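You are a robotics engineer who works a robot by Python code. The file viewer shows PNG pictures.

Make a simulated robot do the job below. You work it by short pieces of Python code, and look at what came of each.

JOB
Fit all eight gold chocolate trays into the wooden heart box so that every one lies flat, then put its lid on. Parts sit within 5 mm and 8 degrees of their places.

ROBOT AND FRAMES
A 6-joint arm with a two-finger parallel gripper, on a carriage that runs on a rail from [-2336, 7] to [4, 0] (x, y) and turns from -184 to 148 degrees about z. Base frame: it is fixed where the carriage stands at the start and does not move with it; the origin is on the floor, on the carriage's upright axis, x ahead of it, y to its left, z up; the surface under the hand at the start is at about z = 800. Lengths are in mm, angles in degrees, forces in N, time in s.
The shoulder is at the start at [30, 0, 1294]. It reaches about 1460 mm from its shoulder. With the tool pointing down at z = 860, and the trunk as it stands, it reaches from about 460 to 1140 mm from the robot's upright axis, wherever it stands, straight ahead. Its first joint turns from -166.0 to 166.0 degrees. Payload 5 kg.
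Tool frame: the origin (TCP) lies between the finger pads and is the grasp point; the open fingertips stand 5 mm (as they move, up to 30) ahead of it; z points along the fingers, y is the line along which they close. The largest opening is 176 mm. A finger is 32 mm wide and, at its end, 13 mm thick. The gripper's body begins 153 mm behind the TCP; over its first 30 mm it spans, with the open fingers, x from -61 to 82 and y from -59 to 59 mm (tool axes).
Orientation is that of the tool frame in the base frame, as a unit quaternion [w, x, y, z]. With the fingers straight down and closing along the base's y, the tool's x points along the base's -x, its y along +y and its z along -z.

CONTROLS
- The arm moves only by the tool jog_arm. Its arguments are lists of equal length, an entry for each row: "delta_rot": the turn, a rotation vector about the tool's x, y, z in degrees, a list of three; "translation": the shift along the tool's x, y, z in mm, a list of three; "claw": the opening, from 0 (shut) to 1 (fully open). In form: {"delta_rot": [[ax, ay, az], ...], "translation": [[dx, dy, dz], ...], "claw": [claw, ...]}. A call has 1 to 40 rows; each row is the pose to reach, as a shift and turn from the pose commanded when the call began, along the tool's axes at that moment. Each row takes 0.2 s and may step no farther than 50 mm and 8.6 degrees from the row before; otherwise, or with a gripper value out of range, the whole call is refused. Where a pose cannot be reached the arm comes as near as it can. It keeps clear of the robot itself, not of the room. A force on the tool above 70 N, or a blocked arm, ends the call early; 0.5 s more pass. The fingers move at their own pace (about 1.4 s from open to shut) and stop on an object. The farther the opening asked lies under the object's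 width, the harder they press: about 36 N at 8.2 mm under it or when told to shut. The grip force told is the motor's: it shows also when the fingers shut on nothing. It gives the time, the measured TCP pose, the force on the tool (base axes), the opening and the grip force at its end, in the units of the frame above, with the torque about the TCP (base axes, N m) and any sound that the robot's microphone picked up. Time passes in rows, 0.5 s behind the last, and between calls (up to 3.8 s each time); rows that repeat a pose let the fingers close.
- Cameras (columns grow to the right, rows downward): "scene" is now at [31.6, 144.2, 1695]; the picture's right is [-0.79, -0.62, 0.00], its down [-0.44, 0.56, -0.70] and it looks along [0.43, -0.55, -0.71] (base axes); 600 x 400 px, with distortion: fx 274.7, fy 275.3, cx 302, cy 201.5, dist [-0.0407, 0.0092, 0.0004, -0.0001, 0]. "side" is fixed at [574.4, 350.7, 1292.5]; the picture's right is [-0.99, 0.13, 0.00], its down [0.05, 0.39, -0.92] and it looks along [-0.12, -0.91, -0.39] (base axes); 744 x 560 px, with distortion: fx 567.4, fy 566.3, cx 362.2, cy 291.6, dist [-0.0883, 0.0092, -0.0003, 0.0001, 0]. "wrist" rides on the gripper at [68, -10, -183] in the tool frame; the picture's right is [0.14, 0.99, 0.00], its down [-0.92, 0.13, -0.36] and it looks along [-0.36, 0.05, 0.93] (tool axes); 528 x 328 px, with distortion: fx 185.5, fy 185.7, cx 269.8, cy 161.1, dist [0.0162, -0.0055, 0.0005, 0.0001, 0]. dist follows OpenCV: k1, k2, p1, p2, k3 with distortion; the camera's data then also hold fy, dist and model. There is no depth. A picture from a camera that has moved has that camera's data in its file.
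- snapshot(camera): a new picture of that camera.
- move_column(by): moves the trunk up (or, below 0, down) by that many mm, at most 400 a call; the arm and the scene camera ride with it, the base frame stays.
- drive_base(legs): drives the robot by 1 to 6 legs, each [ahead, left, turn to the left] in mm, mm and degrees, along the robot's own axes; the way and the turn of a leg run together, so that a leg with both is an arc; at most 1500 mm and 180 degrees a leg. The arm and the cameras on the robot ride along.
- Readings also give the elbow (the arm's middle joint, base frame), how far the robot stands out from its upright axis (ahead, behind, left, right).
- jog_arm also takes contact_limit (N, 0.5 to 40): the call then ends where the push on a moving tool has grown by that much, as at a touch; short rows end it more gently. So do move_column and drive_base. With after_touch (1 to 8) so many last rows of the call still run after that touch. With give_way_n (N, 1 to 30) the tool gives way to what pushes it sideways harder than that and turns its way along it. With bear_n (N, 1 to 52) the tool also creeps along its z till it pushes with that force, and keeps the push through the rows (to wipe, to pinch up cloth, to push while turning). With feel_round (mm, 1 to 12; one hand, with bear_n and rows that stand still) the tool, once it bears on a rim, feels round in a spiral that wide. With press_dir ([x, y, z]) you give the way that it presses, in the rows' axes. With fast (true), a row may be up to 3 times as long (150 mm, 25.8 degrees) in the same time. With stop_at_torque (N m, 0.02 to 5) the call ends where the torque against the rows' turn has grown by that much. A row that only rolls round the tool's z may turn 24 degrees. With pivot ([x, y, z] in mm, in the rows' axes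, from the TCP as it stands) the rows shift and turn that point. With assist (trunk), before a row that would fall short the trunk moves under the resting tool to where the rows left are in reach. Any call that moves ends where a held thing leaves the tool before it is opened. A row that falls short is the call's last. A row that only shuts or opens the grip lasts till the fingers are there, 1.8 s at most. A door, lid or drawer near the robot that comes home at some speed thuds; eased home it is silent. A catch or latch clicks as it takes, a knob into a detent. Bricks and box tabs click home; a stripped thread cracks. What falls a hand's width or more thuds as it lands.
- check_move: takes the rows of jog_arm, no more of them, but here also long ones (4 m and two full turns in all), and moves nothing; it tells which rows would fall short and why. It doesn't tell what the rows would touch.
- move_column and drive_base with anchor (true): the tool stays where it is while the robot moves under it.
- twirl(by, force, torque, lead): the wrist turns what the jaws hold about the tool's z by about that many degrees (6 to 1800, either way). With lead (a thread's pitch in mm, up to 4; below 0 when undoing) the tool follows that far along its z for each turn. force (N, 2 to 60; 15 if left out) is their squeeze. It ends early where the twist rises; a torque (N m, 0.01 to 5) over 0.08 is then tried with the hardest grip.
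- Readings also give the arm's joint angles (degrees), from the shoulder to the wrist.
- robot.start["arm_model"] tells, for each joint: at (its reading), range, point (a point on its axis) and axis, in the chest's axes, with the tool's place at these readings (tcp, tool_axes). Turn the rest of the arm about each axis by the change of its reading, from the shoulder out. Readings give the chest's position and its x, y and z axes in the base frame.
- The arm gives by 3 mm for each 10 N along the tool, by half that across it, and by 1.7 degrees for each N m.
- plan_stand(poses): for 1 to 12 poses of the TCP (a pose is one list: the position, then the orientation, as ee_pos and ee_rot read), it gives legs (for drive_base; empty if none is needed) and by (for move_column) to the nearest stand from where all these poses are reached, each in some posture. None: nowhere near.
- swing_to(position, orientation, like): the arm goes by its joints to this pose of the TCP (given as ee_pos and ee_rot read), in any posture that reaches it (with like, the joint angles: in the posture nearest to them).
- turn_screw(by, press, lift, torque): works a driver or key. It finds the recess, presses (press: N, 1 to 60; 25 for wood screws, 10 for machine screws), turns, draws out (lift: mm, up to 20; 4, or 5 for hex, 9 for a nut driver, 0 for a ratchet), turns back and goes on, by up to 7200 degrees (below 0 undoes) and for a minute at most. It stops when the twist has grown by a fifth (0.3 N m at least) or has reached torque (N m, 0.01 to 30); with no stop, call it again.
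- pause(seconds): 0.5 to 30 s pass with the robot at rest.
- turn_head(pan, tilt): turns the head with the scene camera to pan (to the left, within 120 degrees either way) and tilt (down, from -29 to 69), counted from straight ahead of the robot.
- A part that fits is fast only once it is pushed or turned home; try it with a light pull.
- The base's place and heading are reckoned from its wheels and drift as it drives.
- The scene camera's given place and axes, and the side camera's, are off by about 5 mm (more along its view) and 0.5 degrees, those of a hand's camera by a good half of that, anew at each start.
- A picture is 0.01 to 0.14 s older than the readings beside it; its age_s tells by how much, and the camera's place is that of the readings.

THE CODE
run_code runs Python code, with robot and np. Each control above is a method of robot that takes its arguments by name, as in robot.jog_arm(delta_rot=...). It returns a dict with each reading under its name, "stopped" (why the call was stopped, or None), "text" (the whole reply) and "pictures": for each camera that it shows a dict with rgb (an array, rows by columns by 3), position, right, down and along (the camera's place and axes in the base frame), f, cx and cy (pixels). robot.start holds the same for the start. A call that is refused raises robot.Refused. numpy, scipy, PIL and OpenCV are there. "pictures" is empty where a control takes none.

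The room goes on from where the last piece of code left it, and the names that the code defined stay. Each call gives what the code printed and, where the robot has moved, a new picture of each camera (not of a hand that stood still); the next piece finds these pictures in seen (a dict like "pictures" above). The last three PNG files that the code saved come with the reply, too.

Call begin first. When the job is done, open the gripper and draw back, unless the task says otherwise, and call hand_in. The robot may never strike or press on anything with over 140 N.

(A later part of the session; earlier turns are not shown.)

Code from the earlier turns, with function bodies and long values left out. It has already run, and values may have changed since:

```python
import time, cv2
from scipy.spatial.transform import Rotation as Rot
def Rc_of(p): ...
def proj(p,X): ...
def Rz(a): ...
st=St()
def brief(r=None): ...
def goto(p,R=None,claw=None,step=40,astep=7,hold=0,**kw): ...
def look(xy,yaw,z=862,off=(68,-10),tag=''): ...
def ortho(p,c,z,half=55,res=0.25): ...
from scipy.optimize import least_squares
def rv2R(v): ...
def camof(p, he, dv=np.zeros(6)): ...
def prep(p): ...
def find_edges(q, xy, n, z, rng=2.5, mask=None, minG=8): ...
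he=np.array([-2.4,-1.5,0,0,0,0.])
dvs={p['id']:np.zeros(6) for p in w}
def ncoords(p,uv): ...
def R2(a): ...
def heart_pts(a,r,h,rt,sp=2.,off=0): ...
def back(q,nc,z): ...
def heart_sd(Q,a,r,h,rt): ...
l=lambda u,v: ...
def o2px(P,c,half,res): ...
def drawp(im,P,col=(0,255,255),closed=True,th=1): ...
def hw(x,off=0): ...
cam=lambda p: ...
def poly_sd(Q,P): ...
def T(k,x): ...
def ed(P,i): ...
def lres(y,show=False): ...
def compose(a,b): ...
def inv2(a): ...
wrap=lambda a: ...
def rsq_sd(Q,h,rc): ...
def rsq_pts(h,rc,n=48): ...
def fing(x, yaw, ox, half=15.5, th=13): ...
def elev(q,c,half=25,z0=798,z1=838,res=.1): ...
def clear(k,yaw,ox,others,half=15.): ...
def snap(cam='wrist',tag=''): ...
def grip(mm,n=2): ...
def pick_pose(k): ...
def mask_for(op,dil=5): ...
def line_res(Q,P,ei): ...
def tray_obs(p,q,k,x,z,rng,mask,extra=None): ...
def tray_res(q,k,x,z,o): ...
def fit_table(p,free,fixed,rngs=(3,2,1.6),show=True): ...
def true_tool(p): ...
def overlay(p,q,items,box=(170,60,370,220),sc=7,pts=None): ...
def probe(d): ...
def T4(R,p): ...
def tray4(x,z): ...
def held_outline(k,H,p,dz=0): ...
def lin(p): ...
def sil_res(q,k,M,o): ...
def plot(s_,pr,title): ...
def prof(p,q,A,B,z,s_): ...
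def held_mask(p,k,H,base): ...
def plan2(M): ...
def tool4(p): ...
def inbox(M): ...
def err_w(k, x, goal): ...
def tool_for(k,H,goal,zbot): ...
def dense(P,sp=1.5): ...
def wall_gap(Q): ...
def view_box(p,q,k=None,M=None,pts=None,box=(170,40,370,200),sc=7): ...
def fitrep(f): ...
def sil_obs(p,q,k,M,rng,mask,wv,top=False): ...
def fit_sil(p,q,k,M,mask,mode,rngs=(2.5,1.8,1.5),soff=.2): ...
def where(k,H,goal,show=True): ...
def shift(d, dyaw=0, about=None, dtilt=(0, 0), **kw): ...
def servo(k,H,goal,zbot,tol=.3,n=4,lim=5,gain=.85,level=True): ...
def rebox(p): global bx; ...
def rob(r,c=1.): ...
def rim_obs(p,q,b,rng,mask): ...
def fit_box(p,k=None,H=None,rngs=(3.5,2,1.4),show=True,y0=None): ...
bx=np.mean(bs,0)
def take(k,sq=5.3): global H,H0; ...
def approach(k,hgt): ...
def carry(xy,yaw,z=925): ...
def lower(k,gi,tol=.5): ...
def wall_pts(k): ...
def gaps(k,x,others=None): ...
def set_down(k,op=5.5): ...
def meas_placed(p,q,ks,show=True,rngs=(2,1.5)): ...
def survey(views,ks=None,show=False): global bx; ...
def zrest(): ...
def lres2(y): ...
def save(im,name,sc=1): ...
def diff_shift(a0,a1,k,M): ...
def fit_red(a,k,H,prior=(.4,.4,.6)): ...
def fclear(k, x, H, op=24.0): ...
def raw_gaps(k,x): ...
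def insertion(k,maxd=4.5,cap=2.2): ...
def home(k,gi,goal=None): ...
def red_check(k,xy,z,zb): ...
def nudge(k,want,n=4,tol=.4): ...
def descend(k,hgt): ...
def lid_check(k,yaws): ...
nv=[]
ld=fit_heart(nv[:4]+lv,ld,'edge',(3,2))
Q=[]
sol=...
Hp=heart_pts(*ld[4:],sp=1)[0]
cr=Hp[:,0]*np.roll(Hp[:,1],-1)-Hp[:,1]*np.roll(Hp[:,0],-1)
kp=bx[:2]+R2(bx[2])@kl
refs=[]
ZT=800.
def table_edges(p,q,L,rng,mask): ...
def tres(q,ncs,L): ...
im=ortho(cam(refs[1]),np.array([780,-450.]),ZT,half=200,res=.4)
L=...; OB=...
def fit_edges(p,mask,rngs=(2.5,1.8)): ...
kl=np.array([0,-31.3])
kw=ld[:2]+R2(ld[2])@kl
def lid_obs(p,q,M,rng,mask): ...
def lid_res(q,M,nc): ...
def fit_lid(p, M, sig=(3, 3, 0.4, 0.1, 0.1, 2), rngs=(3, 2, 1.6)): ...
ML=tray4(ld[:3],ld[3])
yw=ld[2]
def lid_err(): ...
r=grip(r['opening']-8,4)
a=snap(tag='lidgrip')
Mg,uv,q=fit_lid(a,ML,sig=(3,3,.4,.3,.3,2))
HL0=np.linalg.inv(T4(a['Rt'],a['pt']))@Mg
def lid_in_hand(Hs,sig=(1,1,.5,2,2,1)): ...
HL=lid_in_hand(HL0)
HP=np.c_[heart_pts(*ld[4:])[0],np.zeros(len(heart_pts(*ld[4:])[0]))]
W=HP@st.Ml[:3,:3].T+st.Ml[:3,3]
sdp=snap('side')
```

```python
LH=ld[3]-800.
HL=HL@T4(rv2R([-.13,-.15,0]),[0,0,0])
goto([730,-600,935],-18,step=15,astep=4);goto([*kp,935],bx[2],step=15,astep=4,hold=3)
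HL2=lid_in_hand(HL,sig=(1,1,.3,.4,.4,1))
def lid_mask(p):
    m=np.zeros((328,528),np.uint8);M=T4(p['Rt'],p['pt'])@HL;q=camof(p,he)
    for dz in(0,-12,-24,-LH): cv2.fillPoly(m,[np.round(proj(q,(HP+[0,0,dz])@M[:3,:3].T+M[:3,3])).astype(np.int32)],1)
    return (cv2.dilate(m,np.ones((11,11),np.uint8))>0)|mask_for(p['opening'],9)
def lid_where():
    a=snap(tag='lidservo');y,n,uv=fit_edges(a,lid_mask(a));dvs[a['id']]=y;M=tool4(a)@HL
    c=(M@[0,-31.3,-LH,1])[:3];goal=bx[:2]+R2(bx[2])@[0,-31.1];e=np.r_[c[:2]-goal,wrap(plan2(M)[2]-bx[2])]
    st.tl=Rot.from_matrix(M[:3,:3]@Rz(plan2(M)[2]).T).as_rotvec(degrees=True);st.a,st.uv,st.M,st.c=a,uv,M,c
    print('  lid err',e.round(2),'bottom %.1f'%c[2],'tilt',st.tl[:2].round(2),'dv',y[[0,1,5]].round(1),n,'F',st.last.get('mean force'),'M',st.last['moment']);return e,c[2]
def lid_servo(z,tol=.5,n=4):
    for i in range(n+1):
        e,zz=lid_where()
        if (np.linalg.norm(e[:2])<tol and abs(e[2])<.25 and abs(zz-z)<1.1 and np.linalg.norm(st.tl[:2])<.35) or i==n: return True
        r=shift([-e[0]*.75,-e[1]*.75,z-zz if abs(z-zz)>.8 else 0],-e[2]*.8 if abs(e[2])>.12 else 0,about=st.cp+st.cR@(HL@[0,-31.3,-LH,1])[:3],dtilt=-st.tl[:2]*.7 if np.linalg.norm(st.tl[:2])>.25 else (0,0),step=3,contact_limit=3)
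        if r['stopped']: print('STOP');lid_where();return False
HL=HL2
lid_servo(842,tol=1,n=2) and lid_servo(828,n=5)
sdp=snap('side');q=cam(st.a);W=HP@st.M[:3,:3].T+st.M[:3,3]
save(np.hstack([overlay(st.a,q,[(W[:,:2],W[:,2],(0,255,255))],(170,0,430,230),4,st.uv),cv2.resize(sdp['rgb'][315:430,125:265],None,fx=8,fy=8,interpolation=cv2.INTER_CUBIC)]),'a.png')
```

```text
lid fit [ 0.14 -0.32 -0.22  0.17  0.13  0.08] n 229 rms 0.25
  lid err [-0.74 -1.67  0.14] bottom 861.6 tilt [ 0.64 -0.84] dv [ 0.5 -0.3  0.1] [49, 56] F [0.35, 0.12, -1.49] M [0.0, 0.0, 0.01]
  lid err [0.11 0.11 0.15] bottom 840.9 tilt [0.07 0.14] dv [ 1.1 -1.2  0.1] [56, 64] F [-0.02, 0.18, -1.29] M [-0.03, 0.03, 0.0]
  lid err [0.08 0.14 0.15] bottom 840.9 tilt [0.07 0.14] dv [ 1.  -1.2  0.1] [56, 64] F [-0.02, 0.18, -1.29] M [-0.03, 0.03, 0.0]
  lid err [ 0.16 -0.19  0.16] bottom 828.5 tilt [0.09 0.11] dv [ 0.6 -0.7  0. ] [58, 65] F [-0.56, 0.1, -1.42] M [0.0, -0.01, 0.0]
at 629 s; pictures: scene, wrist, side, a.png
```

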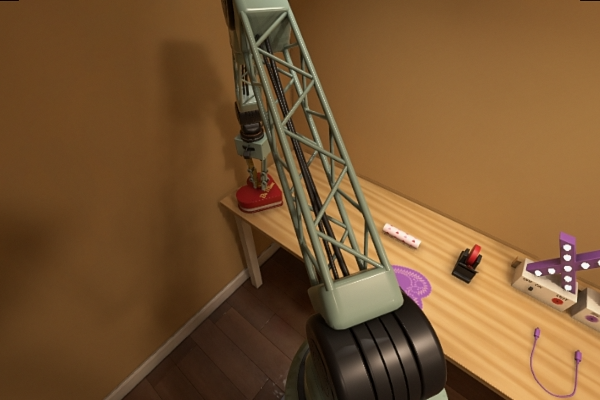

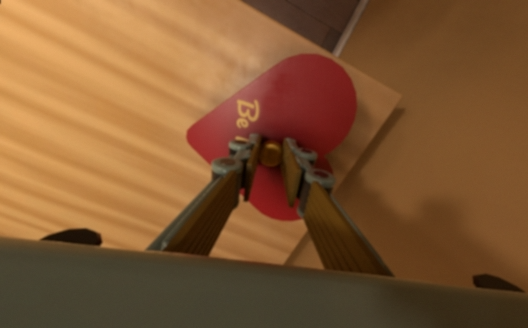

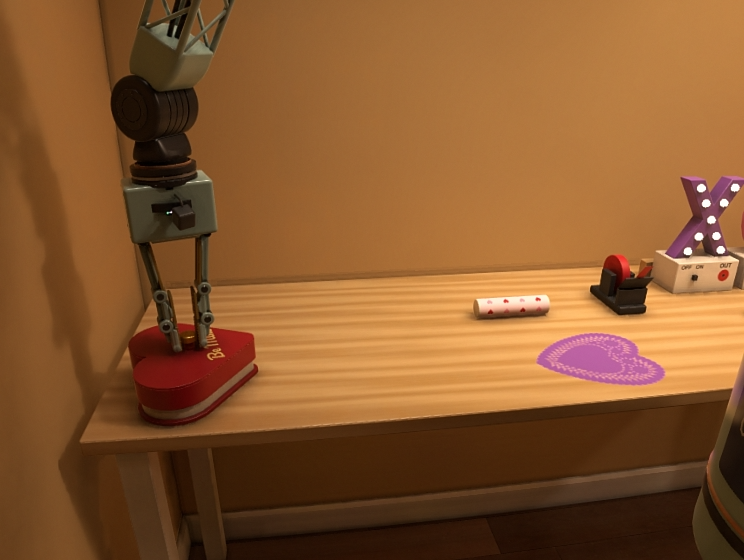

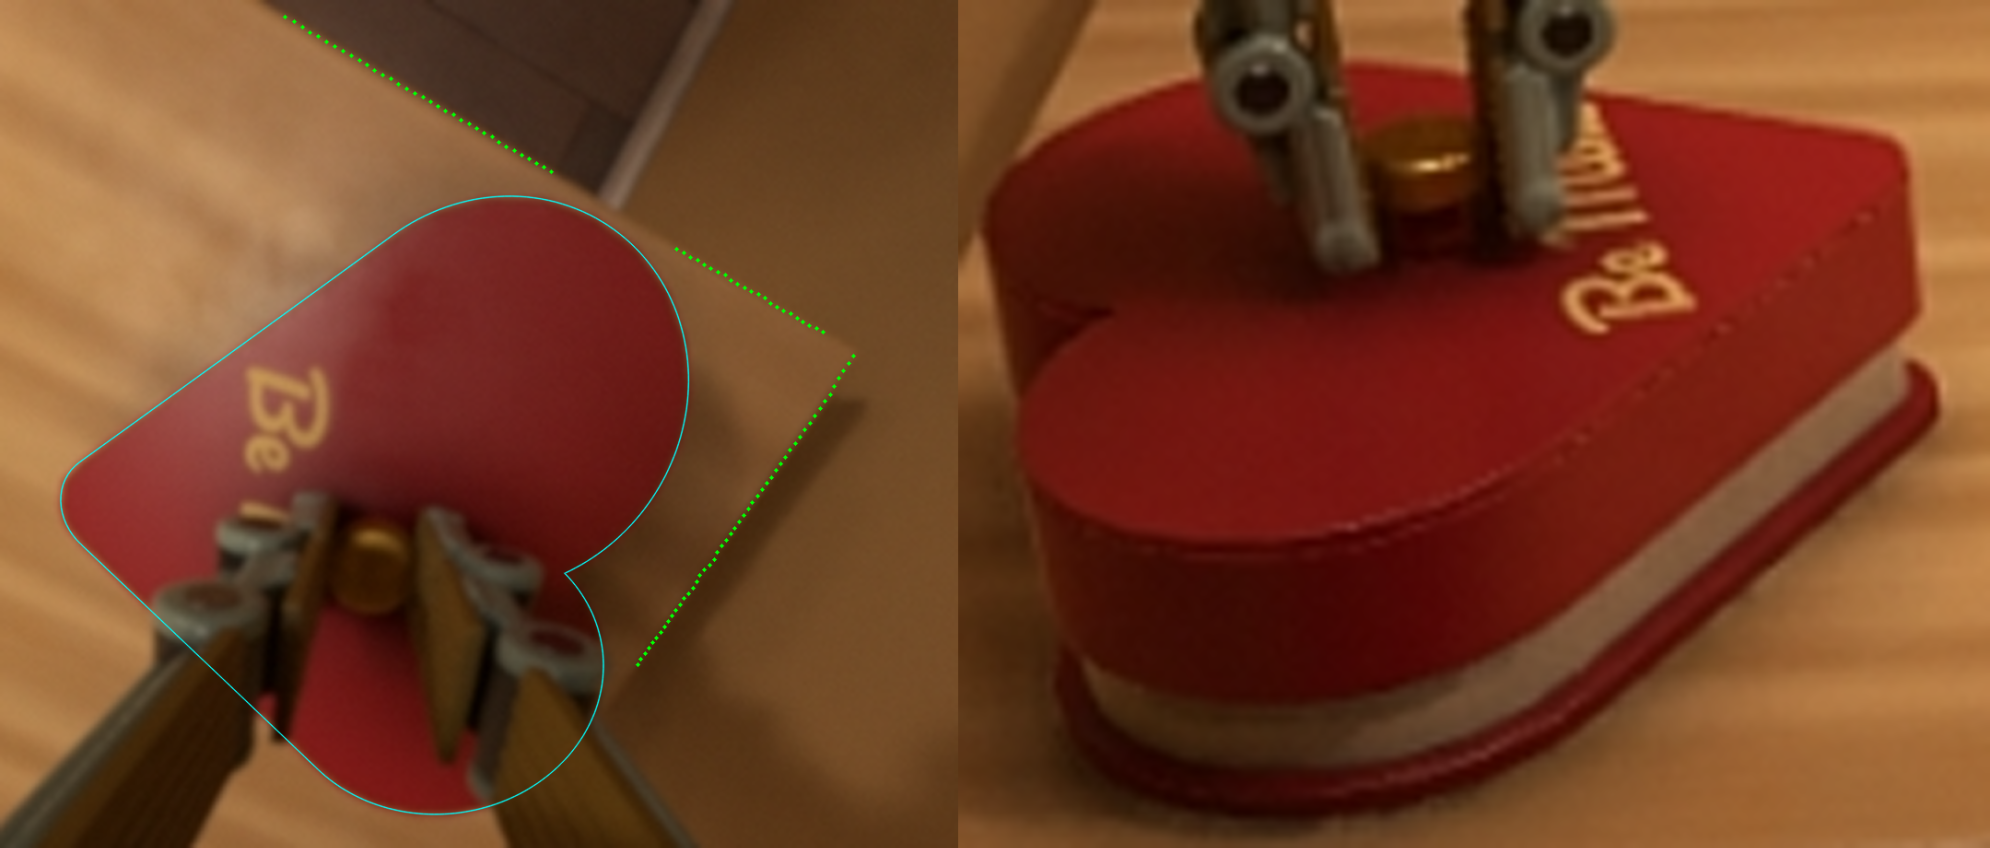

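```python
r=goto(st.cp+[0,0,-8],step=1,hold=2,contact_limit=3);print(r['stopped']);e,z=lid_where()
if not r['stopped']:
    r=goto(st.cp+[-e[0]*.5,-e[1]*.5,812-z],step=1,hold=2,contact_limit=3);print(r['stopped']);e,z=lid_where()
if not r['stopped']:
    r=goto(st.cp+[0,0,803-z],step=.8,contact_limit=4);print(r['stopped']);e,z=lid_where()
print(r['text'])
sdp=snap('side');save(sdp['rgb'][320:430,125:270],'a.png',10)
```

```text
None
  lid err [-0.99 -1.01  0.2 ] bottom 821.1 tilt [0.11 0.04] dv [-0.3 -1.1 -0. ] [64, 71] F [-0.21, -0.35, -0.9] M [0.01, -0.01, -0.03]
None
  lid err [ 1.26 -0.16  0.19] bottom 811.3 tilt [0.11 0.09] dv [ 1.  -1.4  0.1] [70, 72] F [-0.26, -0.25, -1.1] M [0.03, -0.01, 0.0]
stopped in row 9: the force on the tool changed by as much as was asked; the commanded pose now lies on the row's line, as far along as the tool got
  lid err [1.33 0.21 0.18] bottom 808.3 tilt [ 0.16 -0.11] dv [ 0.5 -0.4  0. ] [70, 73] F None M [0.02, -0.1, -0.06]
t: 635.8
ee_pos: [747.5, -456.0, 881.3]
ee_rot: [0.0, 0.592, 0.806, -0.004]
contact_force: [-1.0, -0.1, 0.0]
moment: [0.02, -0.1, -0.06]
opening: 27.6
finger_force: 26.7
joint angles: [32.3, 58.1, 0.0, 91.9, -1.0, 30.1, 41.2]
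elbow: [515.3, -306.2, 1599.6]
joints allow a turn about the tool's z of: [130.0, -210.0]
trunk travel left (down, up): [-261.0, 89.0]
robot x, y, heading: [-3.6, -1.0, 0.0]
stands out: [820.0, 2567.0, 337.0, 522.0]
chest position: [0.2, 1.6, 1294.5]
chest axes: [[1.0, 0.0, 0.0], [0.0, 1.0, 0.0], [0.0, 0.0, 1.0]]
head pan, tilt: [-51.9, 45.3]
stopped in row 9: the force on the tool changed by as much as was asked; the commanded pose now lies on the row's line, as far along as the tool got
at 636 s; pictures: scene, wrist, side, a.png
```

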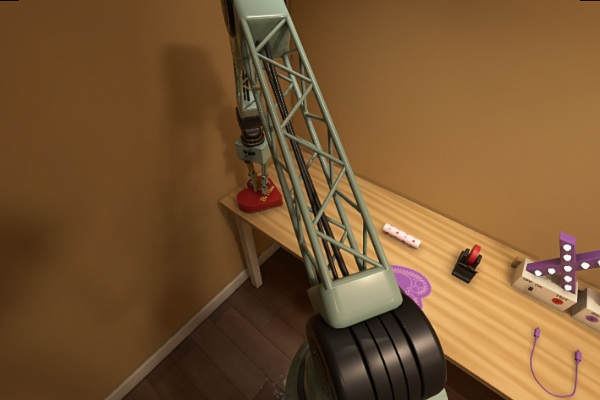

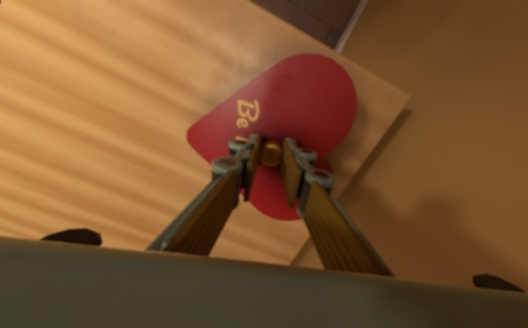

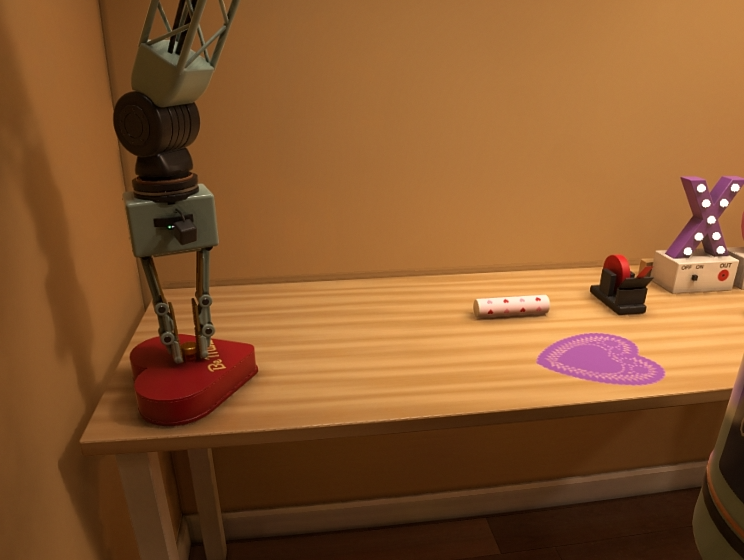

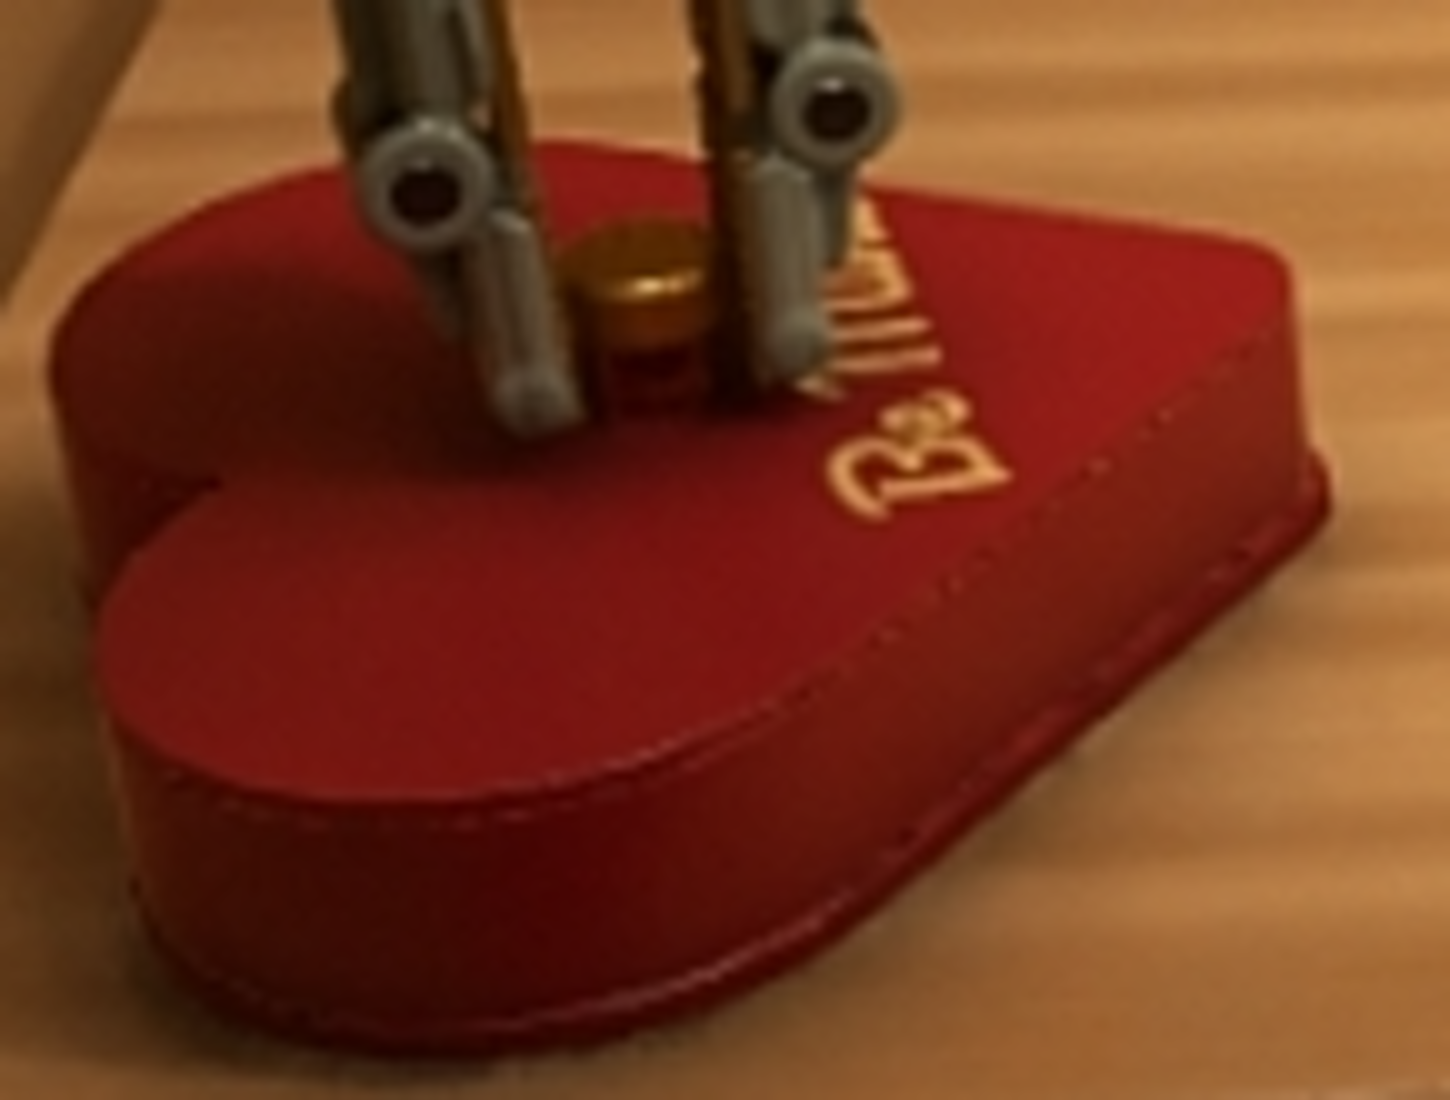

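```python
goto(st.cp+[0,0,1.5],hold=3);e,z=lid_where()
for i in range(3):
    if np.linalg.norm(e[:2])<.55: break
    goto(st.cp+[-e[0]*.7,-e[1]*.7,0],hold=3);e,z=lid_where()
for i in range(9):
    r=goto(st.cp+[0,0,-.8],hold=4);e,z=lid_where()
    if r['mean force'][2]>9: break
print(r['text'])
```

```text
lid err [ 0.63 -0.07  0.21] bottom 810.1 tilt [0.14 0.13] dv [ 1.1 -1.7  0.1] [70, 72] F [-0.23, 0.36, -1.25] M [0.01, 0.04, -0.04]
  lid err [ 0.65 -0.12  0.19] bottom 810.2 tilt [0.14 0.13] dv [ 1.1 -1.7  0.1] [70, 72] F [0.14, -0.09, -1.4] M [-0.01, 0.02, -0.03]
  lid err [-0.37 -0.76  0.17] bottom 810.2 tilt [0.09 0.13] dv [-0.2 -1.6  0. ] [70, 73] F [-0.12, -0.05, -1.39] M [-0.01, 0.0, -0.04]
  lid err [0.98 0.11 0.21] bottom 809.6 tilt [0.1  0.09] dv [ 0.2 -1.2  0. ] [70, 72] F [0.33, 0.0, -0.83] M [-0.05, 0.03, 0.0]
  lid err [0.94 0.02 0.18] bottom 808.8 tilt [0.12 0.05] dv [ 0.8 -1.2  0.1] [70, 73] F [-0.43, 0.35, -0.24] M [0.03, -0.01, 0.03]
  lid err [0.94 0.02 0.18] bottom 808.8 tilt [0.12 0.05] dv [ 0.8 -1.3  0.1] [70, 73] F [0.48, -0.35, -0.41] M [0.01, -0.03, 0.01]
  lid err [0.87 0.02 0.18] bottom 808.8 tilt [0.12 0.05] dv [ 0.8 -1.2  0.1] [70, 73] F [-0.34, 0.13, 2.57] M [0.01, 0.01, 0.0]
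  lid err [0.87 0.03 0.16] bottom 808.8 tilt [0.06 0.04] dv [ 0.7 -1.1  0.1] [70, 73] F [-0.18, 0.4, 5.03] M [0.01, -0.06, -0.04]
  lid err [ 1.07 -0.04  0.18] bottom 808.7 tilt [-0.02  0.05] dv [ 0.8 -1.2  0.1] [70, 73] F [0.72, -1.46, 6.96] M [-0.03, -0.02, -0.03]
  lid err [ 1.08 -0.06  0.18] bottom 808.7 tilt [-0.02  0.05] dv [ 0.8 -1.2  0.1] [70, 73] F [0.91, -1.83, 6.48] M [-0.07, 0.0, -0.01]
  lid err [0.93 0.05 0.19] bottom 808.6 tilt [0.05 0.02] dv [ 0.7 -1.   0. ] [70, 73] F [-1.21, 0.27, 9.46] M [0.04, 0.0, 0.03]
t: 647.1
ee_pos: [746.9, -456.8, 881.7]
ee_rot: [0.0, 0.592, 0.806, -0.006]
contact_force: [-1.0, 2.0, 9.7]
mean force: [-1.21, 0.27, 9.46]
moment: [0.04, 0.0, 0.03]
opening: 27.6
finger_force: 26.7
joint angles: [32.2, 58.1, 0.0, 91.7, -1.3, 30.2, 41.5]
elbow: [515.1, -308.5, 1598.4]
joints allow a turn about the tool's z of: [130.0, -210.0]
trunk travel left (down, up): [-261.0, 89.0]
robot x, y, heading: [-3.6, -1.0, 0.0]
stands out: [821.0, 2567.0, 337.0, 521.0]
chest position: [-0.2, 1.8, 1294.5]
chest axes: [[1.0, 0.0, 0.0003], [0.0, 1.0, -0.0002], [-0.0003, 0.0002, 1.0]]
head pan, tilt: [-51.9, 45.3]
at 647 s; pictures: scene, wrist, side
```

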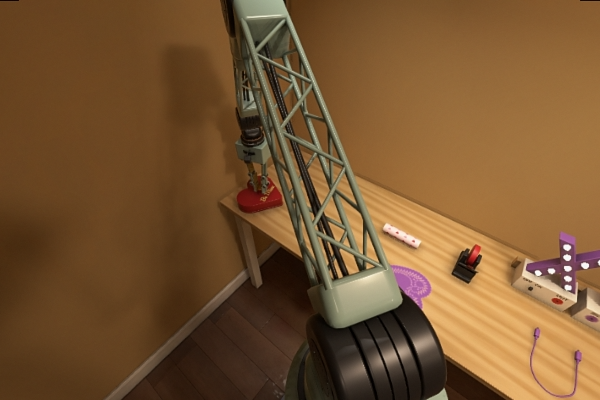

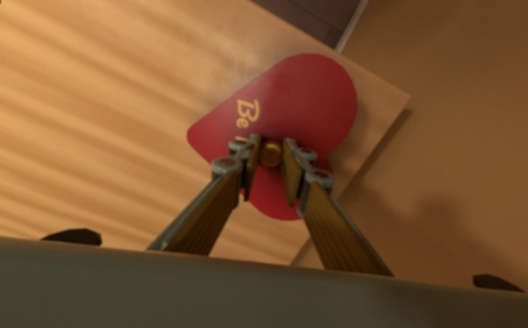

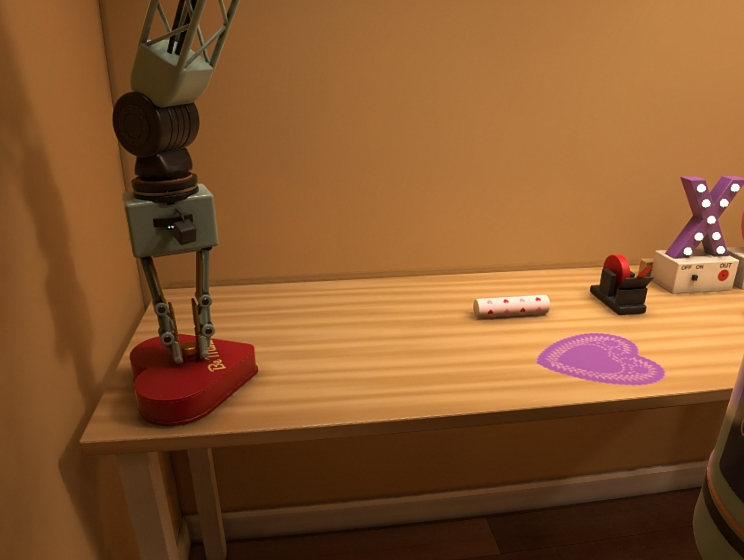

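```python
z0=st.cp[2]
for i in range(5):
    r=goto(st.cp+[0,0,-1],hold=4);e,z=lid_where()
    if 'sound' in r['text'] or 'click' in r['text']: print(r['text'])
    if r['mean force'][2]>19: break
for i in range(10):
    F=st.last['mean force'][2]
    if F<3: break
    r=goto(st.cp+[0,0,float(np.clip((F-2)*.25,.5,3))],hold=4)
lid_where()
grip(45,4);brief()
r=goto(st.cp+[0,0,35],step=5,hold=1,contact_limit=5);brief()
goto([720,-470,940],0,step=20);grip(176,3)
vs=[look([730,-460],0,z=915,off=(45,-10),tag='final'),look([560,-460],0,z=900,tag='final'),look([720,-640],0,z=915,off=(68,-10),tag='final')]
Mf=tray4(bx[:3],808.3+LH)
for a in vs[:2]: M,uv,q=fit_lid(a,Mf,sig=(3,3,2,2,2,2))
goto([560,-560,1050],0,step=30,hold=3);brief()
sdp=snap('side');save(sdp['rgb'][320:430,120:270],'a.png',10);save(np.hstack([vs[1]['rgb'][100:250,190:360],vs[2]['rgb'][20:170,340:510]]),'b.png',5)
```

```text
lid err [ 0.82 -0.09  0.15] bottom 808.8 tilt [-0.13 -0.05] dv [ 0.4 -0.3  0. ] [70, 72] F [0.06, -0.99, 11.63] M [-0.09, 0.02, 0.03]
  lid err [ 0.79 -0.11  0.14] bottom 808.8 tilt [-0.13 -0.05] dv [ 0.4 -0.3  0. ] [70, 72] F [-0.11, -1.0, 13.72] M [-0.03, 0.01, -0.01]
  lid err [ 0.76 -0.    0.17] bottom 808.4 tilt [-0.13 -0.06] dv [ 0.3 -0.2  0. ] [69, 73] F [-0.7, -0.79, 14.96] M [-0.02, 0.03, -0.01]
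  lid err [ 1.15 -0.04  0.21] bottom 806.1 tilt [0.07 0.03] dv [ 1.  -1.5  0.1] [69, 73] F [-1.77, 0.39, 14.71] M [-0.03, 0.05, -0.04]
  lid err [ 1.08 -0.17  0.22] bottom 805.9 tilt [-0.01 -0.05] dv [ 0.5 -1.   0.1] [69, 73] F [-0.27, -0.85, 14.73] M [-0.03, 0.03, 0.02]
  lid err [1.   0.26 0.18] bottom 805.6 tilt [0.07 0.02] dv [ 0.5 -0.7  0. ] [69, 73] F [-0.11, -0.22, 2.45] M [-0.02, -0.02, -0.04]
pos [ 747.3 -455.8  876.9] yaw -72.60 tilt 0.69 F [0.1, -0.1, -0.5] M [0.01, 0.02, 0.0] open 45.0 grip 0.0 stop None
pos [ 746.7 -455.6  912.6] yaw -72.60 tilt 0.69 F [-0.1, 0.0, -0.8] M [-0.02, 0.01, -0.01] open 45.0 grip 0.1 stop None
!! final
pos [ 783.9 -629.7  916.4] yaw -0.23 tilt 0.23 F [-1.1, 0.3, -0.2] M [-0.01, -0.01, 0.01] open 176.1 grip 0.1 stop None
  lid fit [-0.92  1.19  1.31 -0.86  0.02  0.05] n 317 rms 0.43
  lid fit [-0.19  1.48 -0.62 -0.46  0.04 -0.16] n 119 rms 0.19
pos [ 558.8 -558.2 1050.9] yaw -0.23 tilt 0.11 F [0.0, 0.9, -0.5] M [0.0, -0.02, 0.01] open 176.1 grip 0.1 stop None
at 672 s; pictures: scene, wrist, side, a.png, b.png
```

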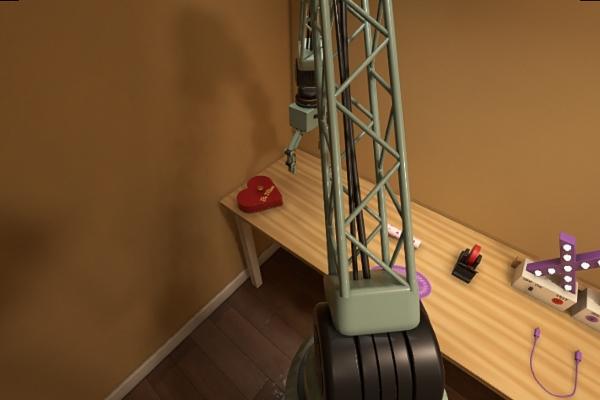

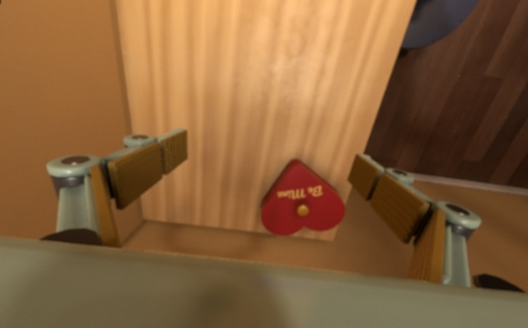

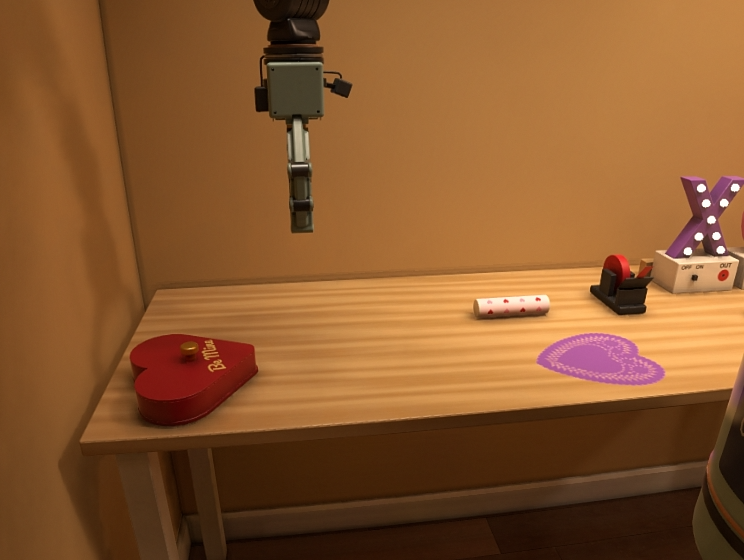

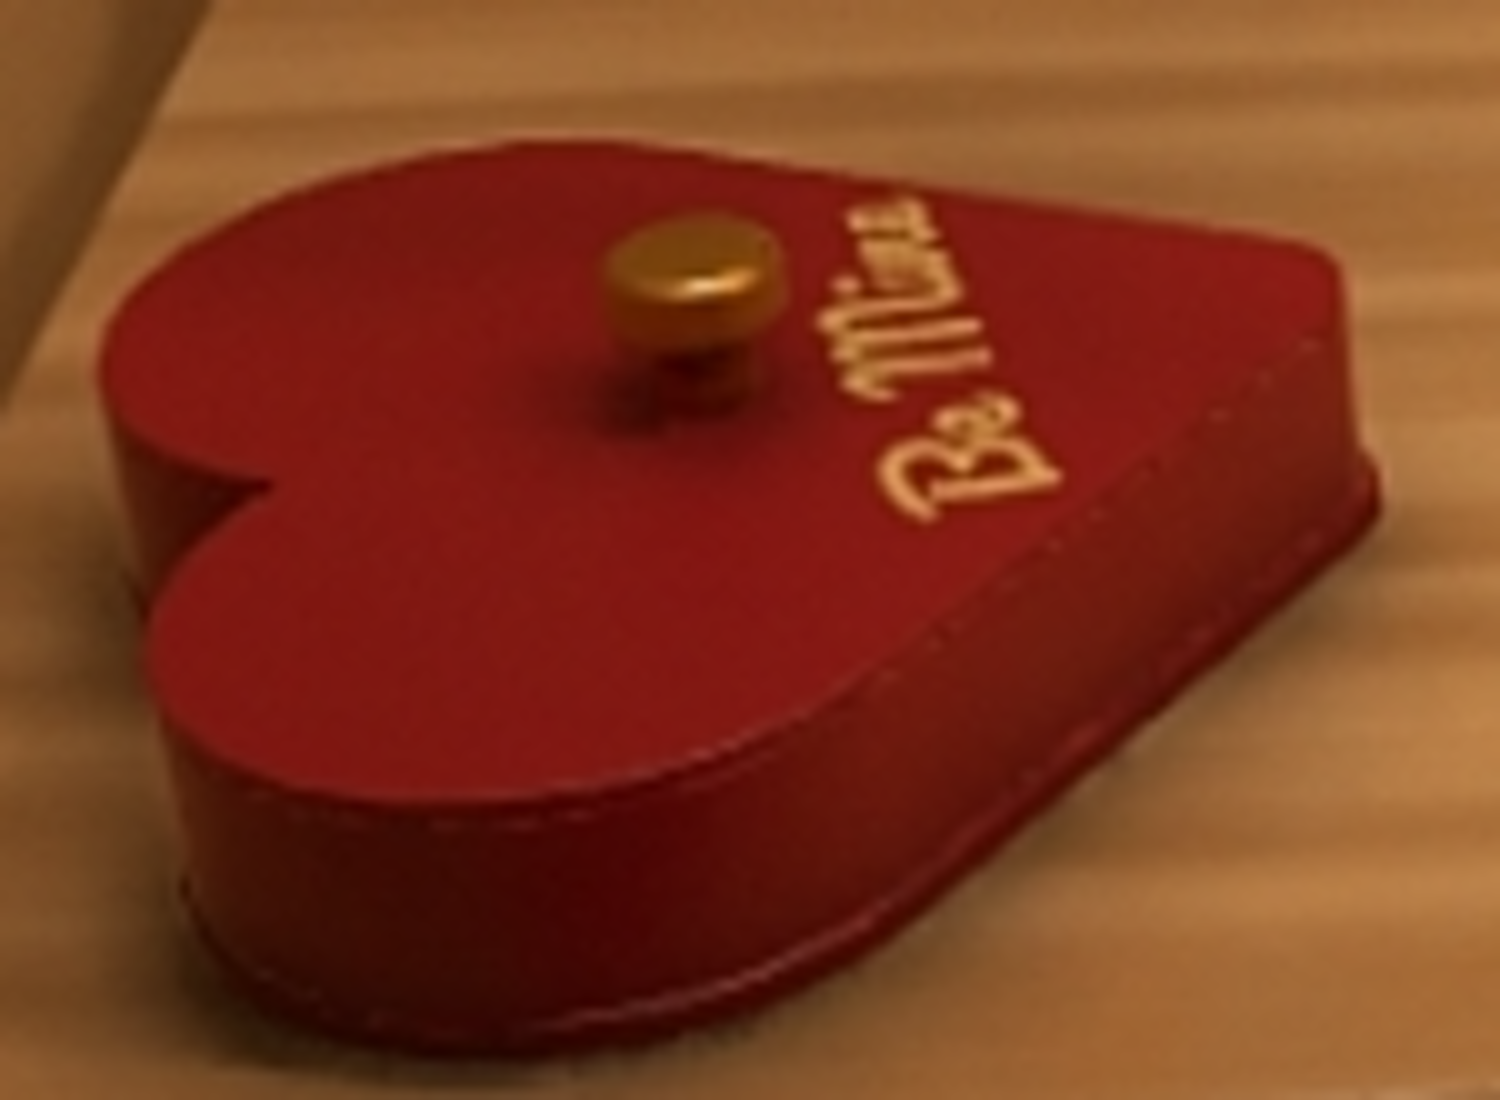

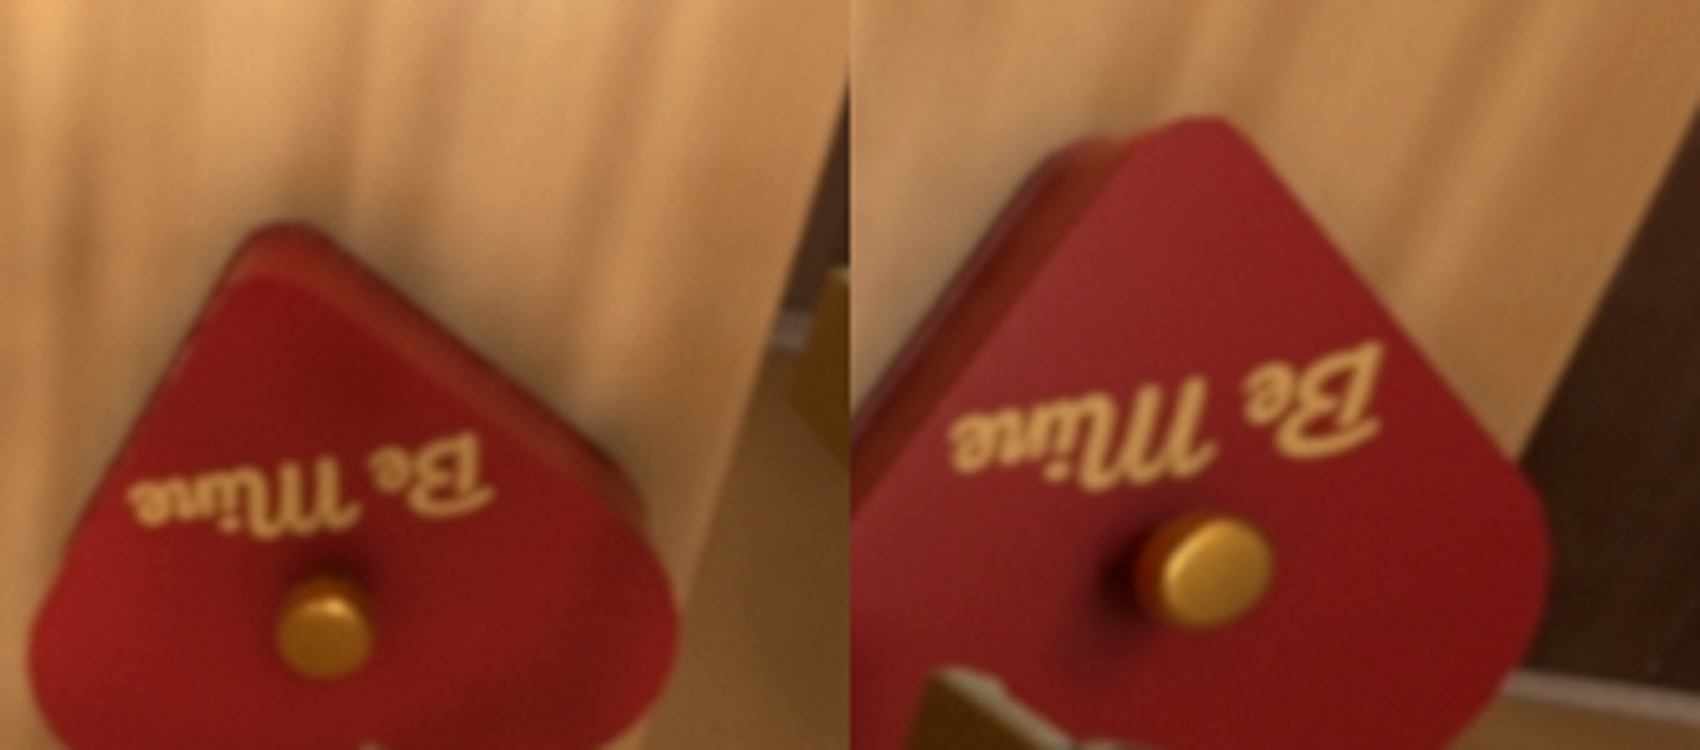

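Request:
hand_in()

```text
Handed in.
```

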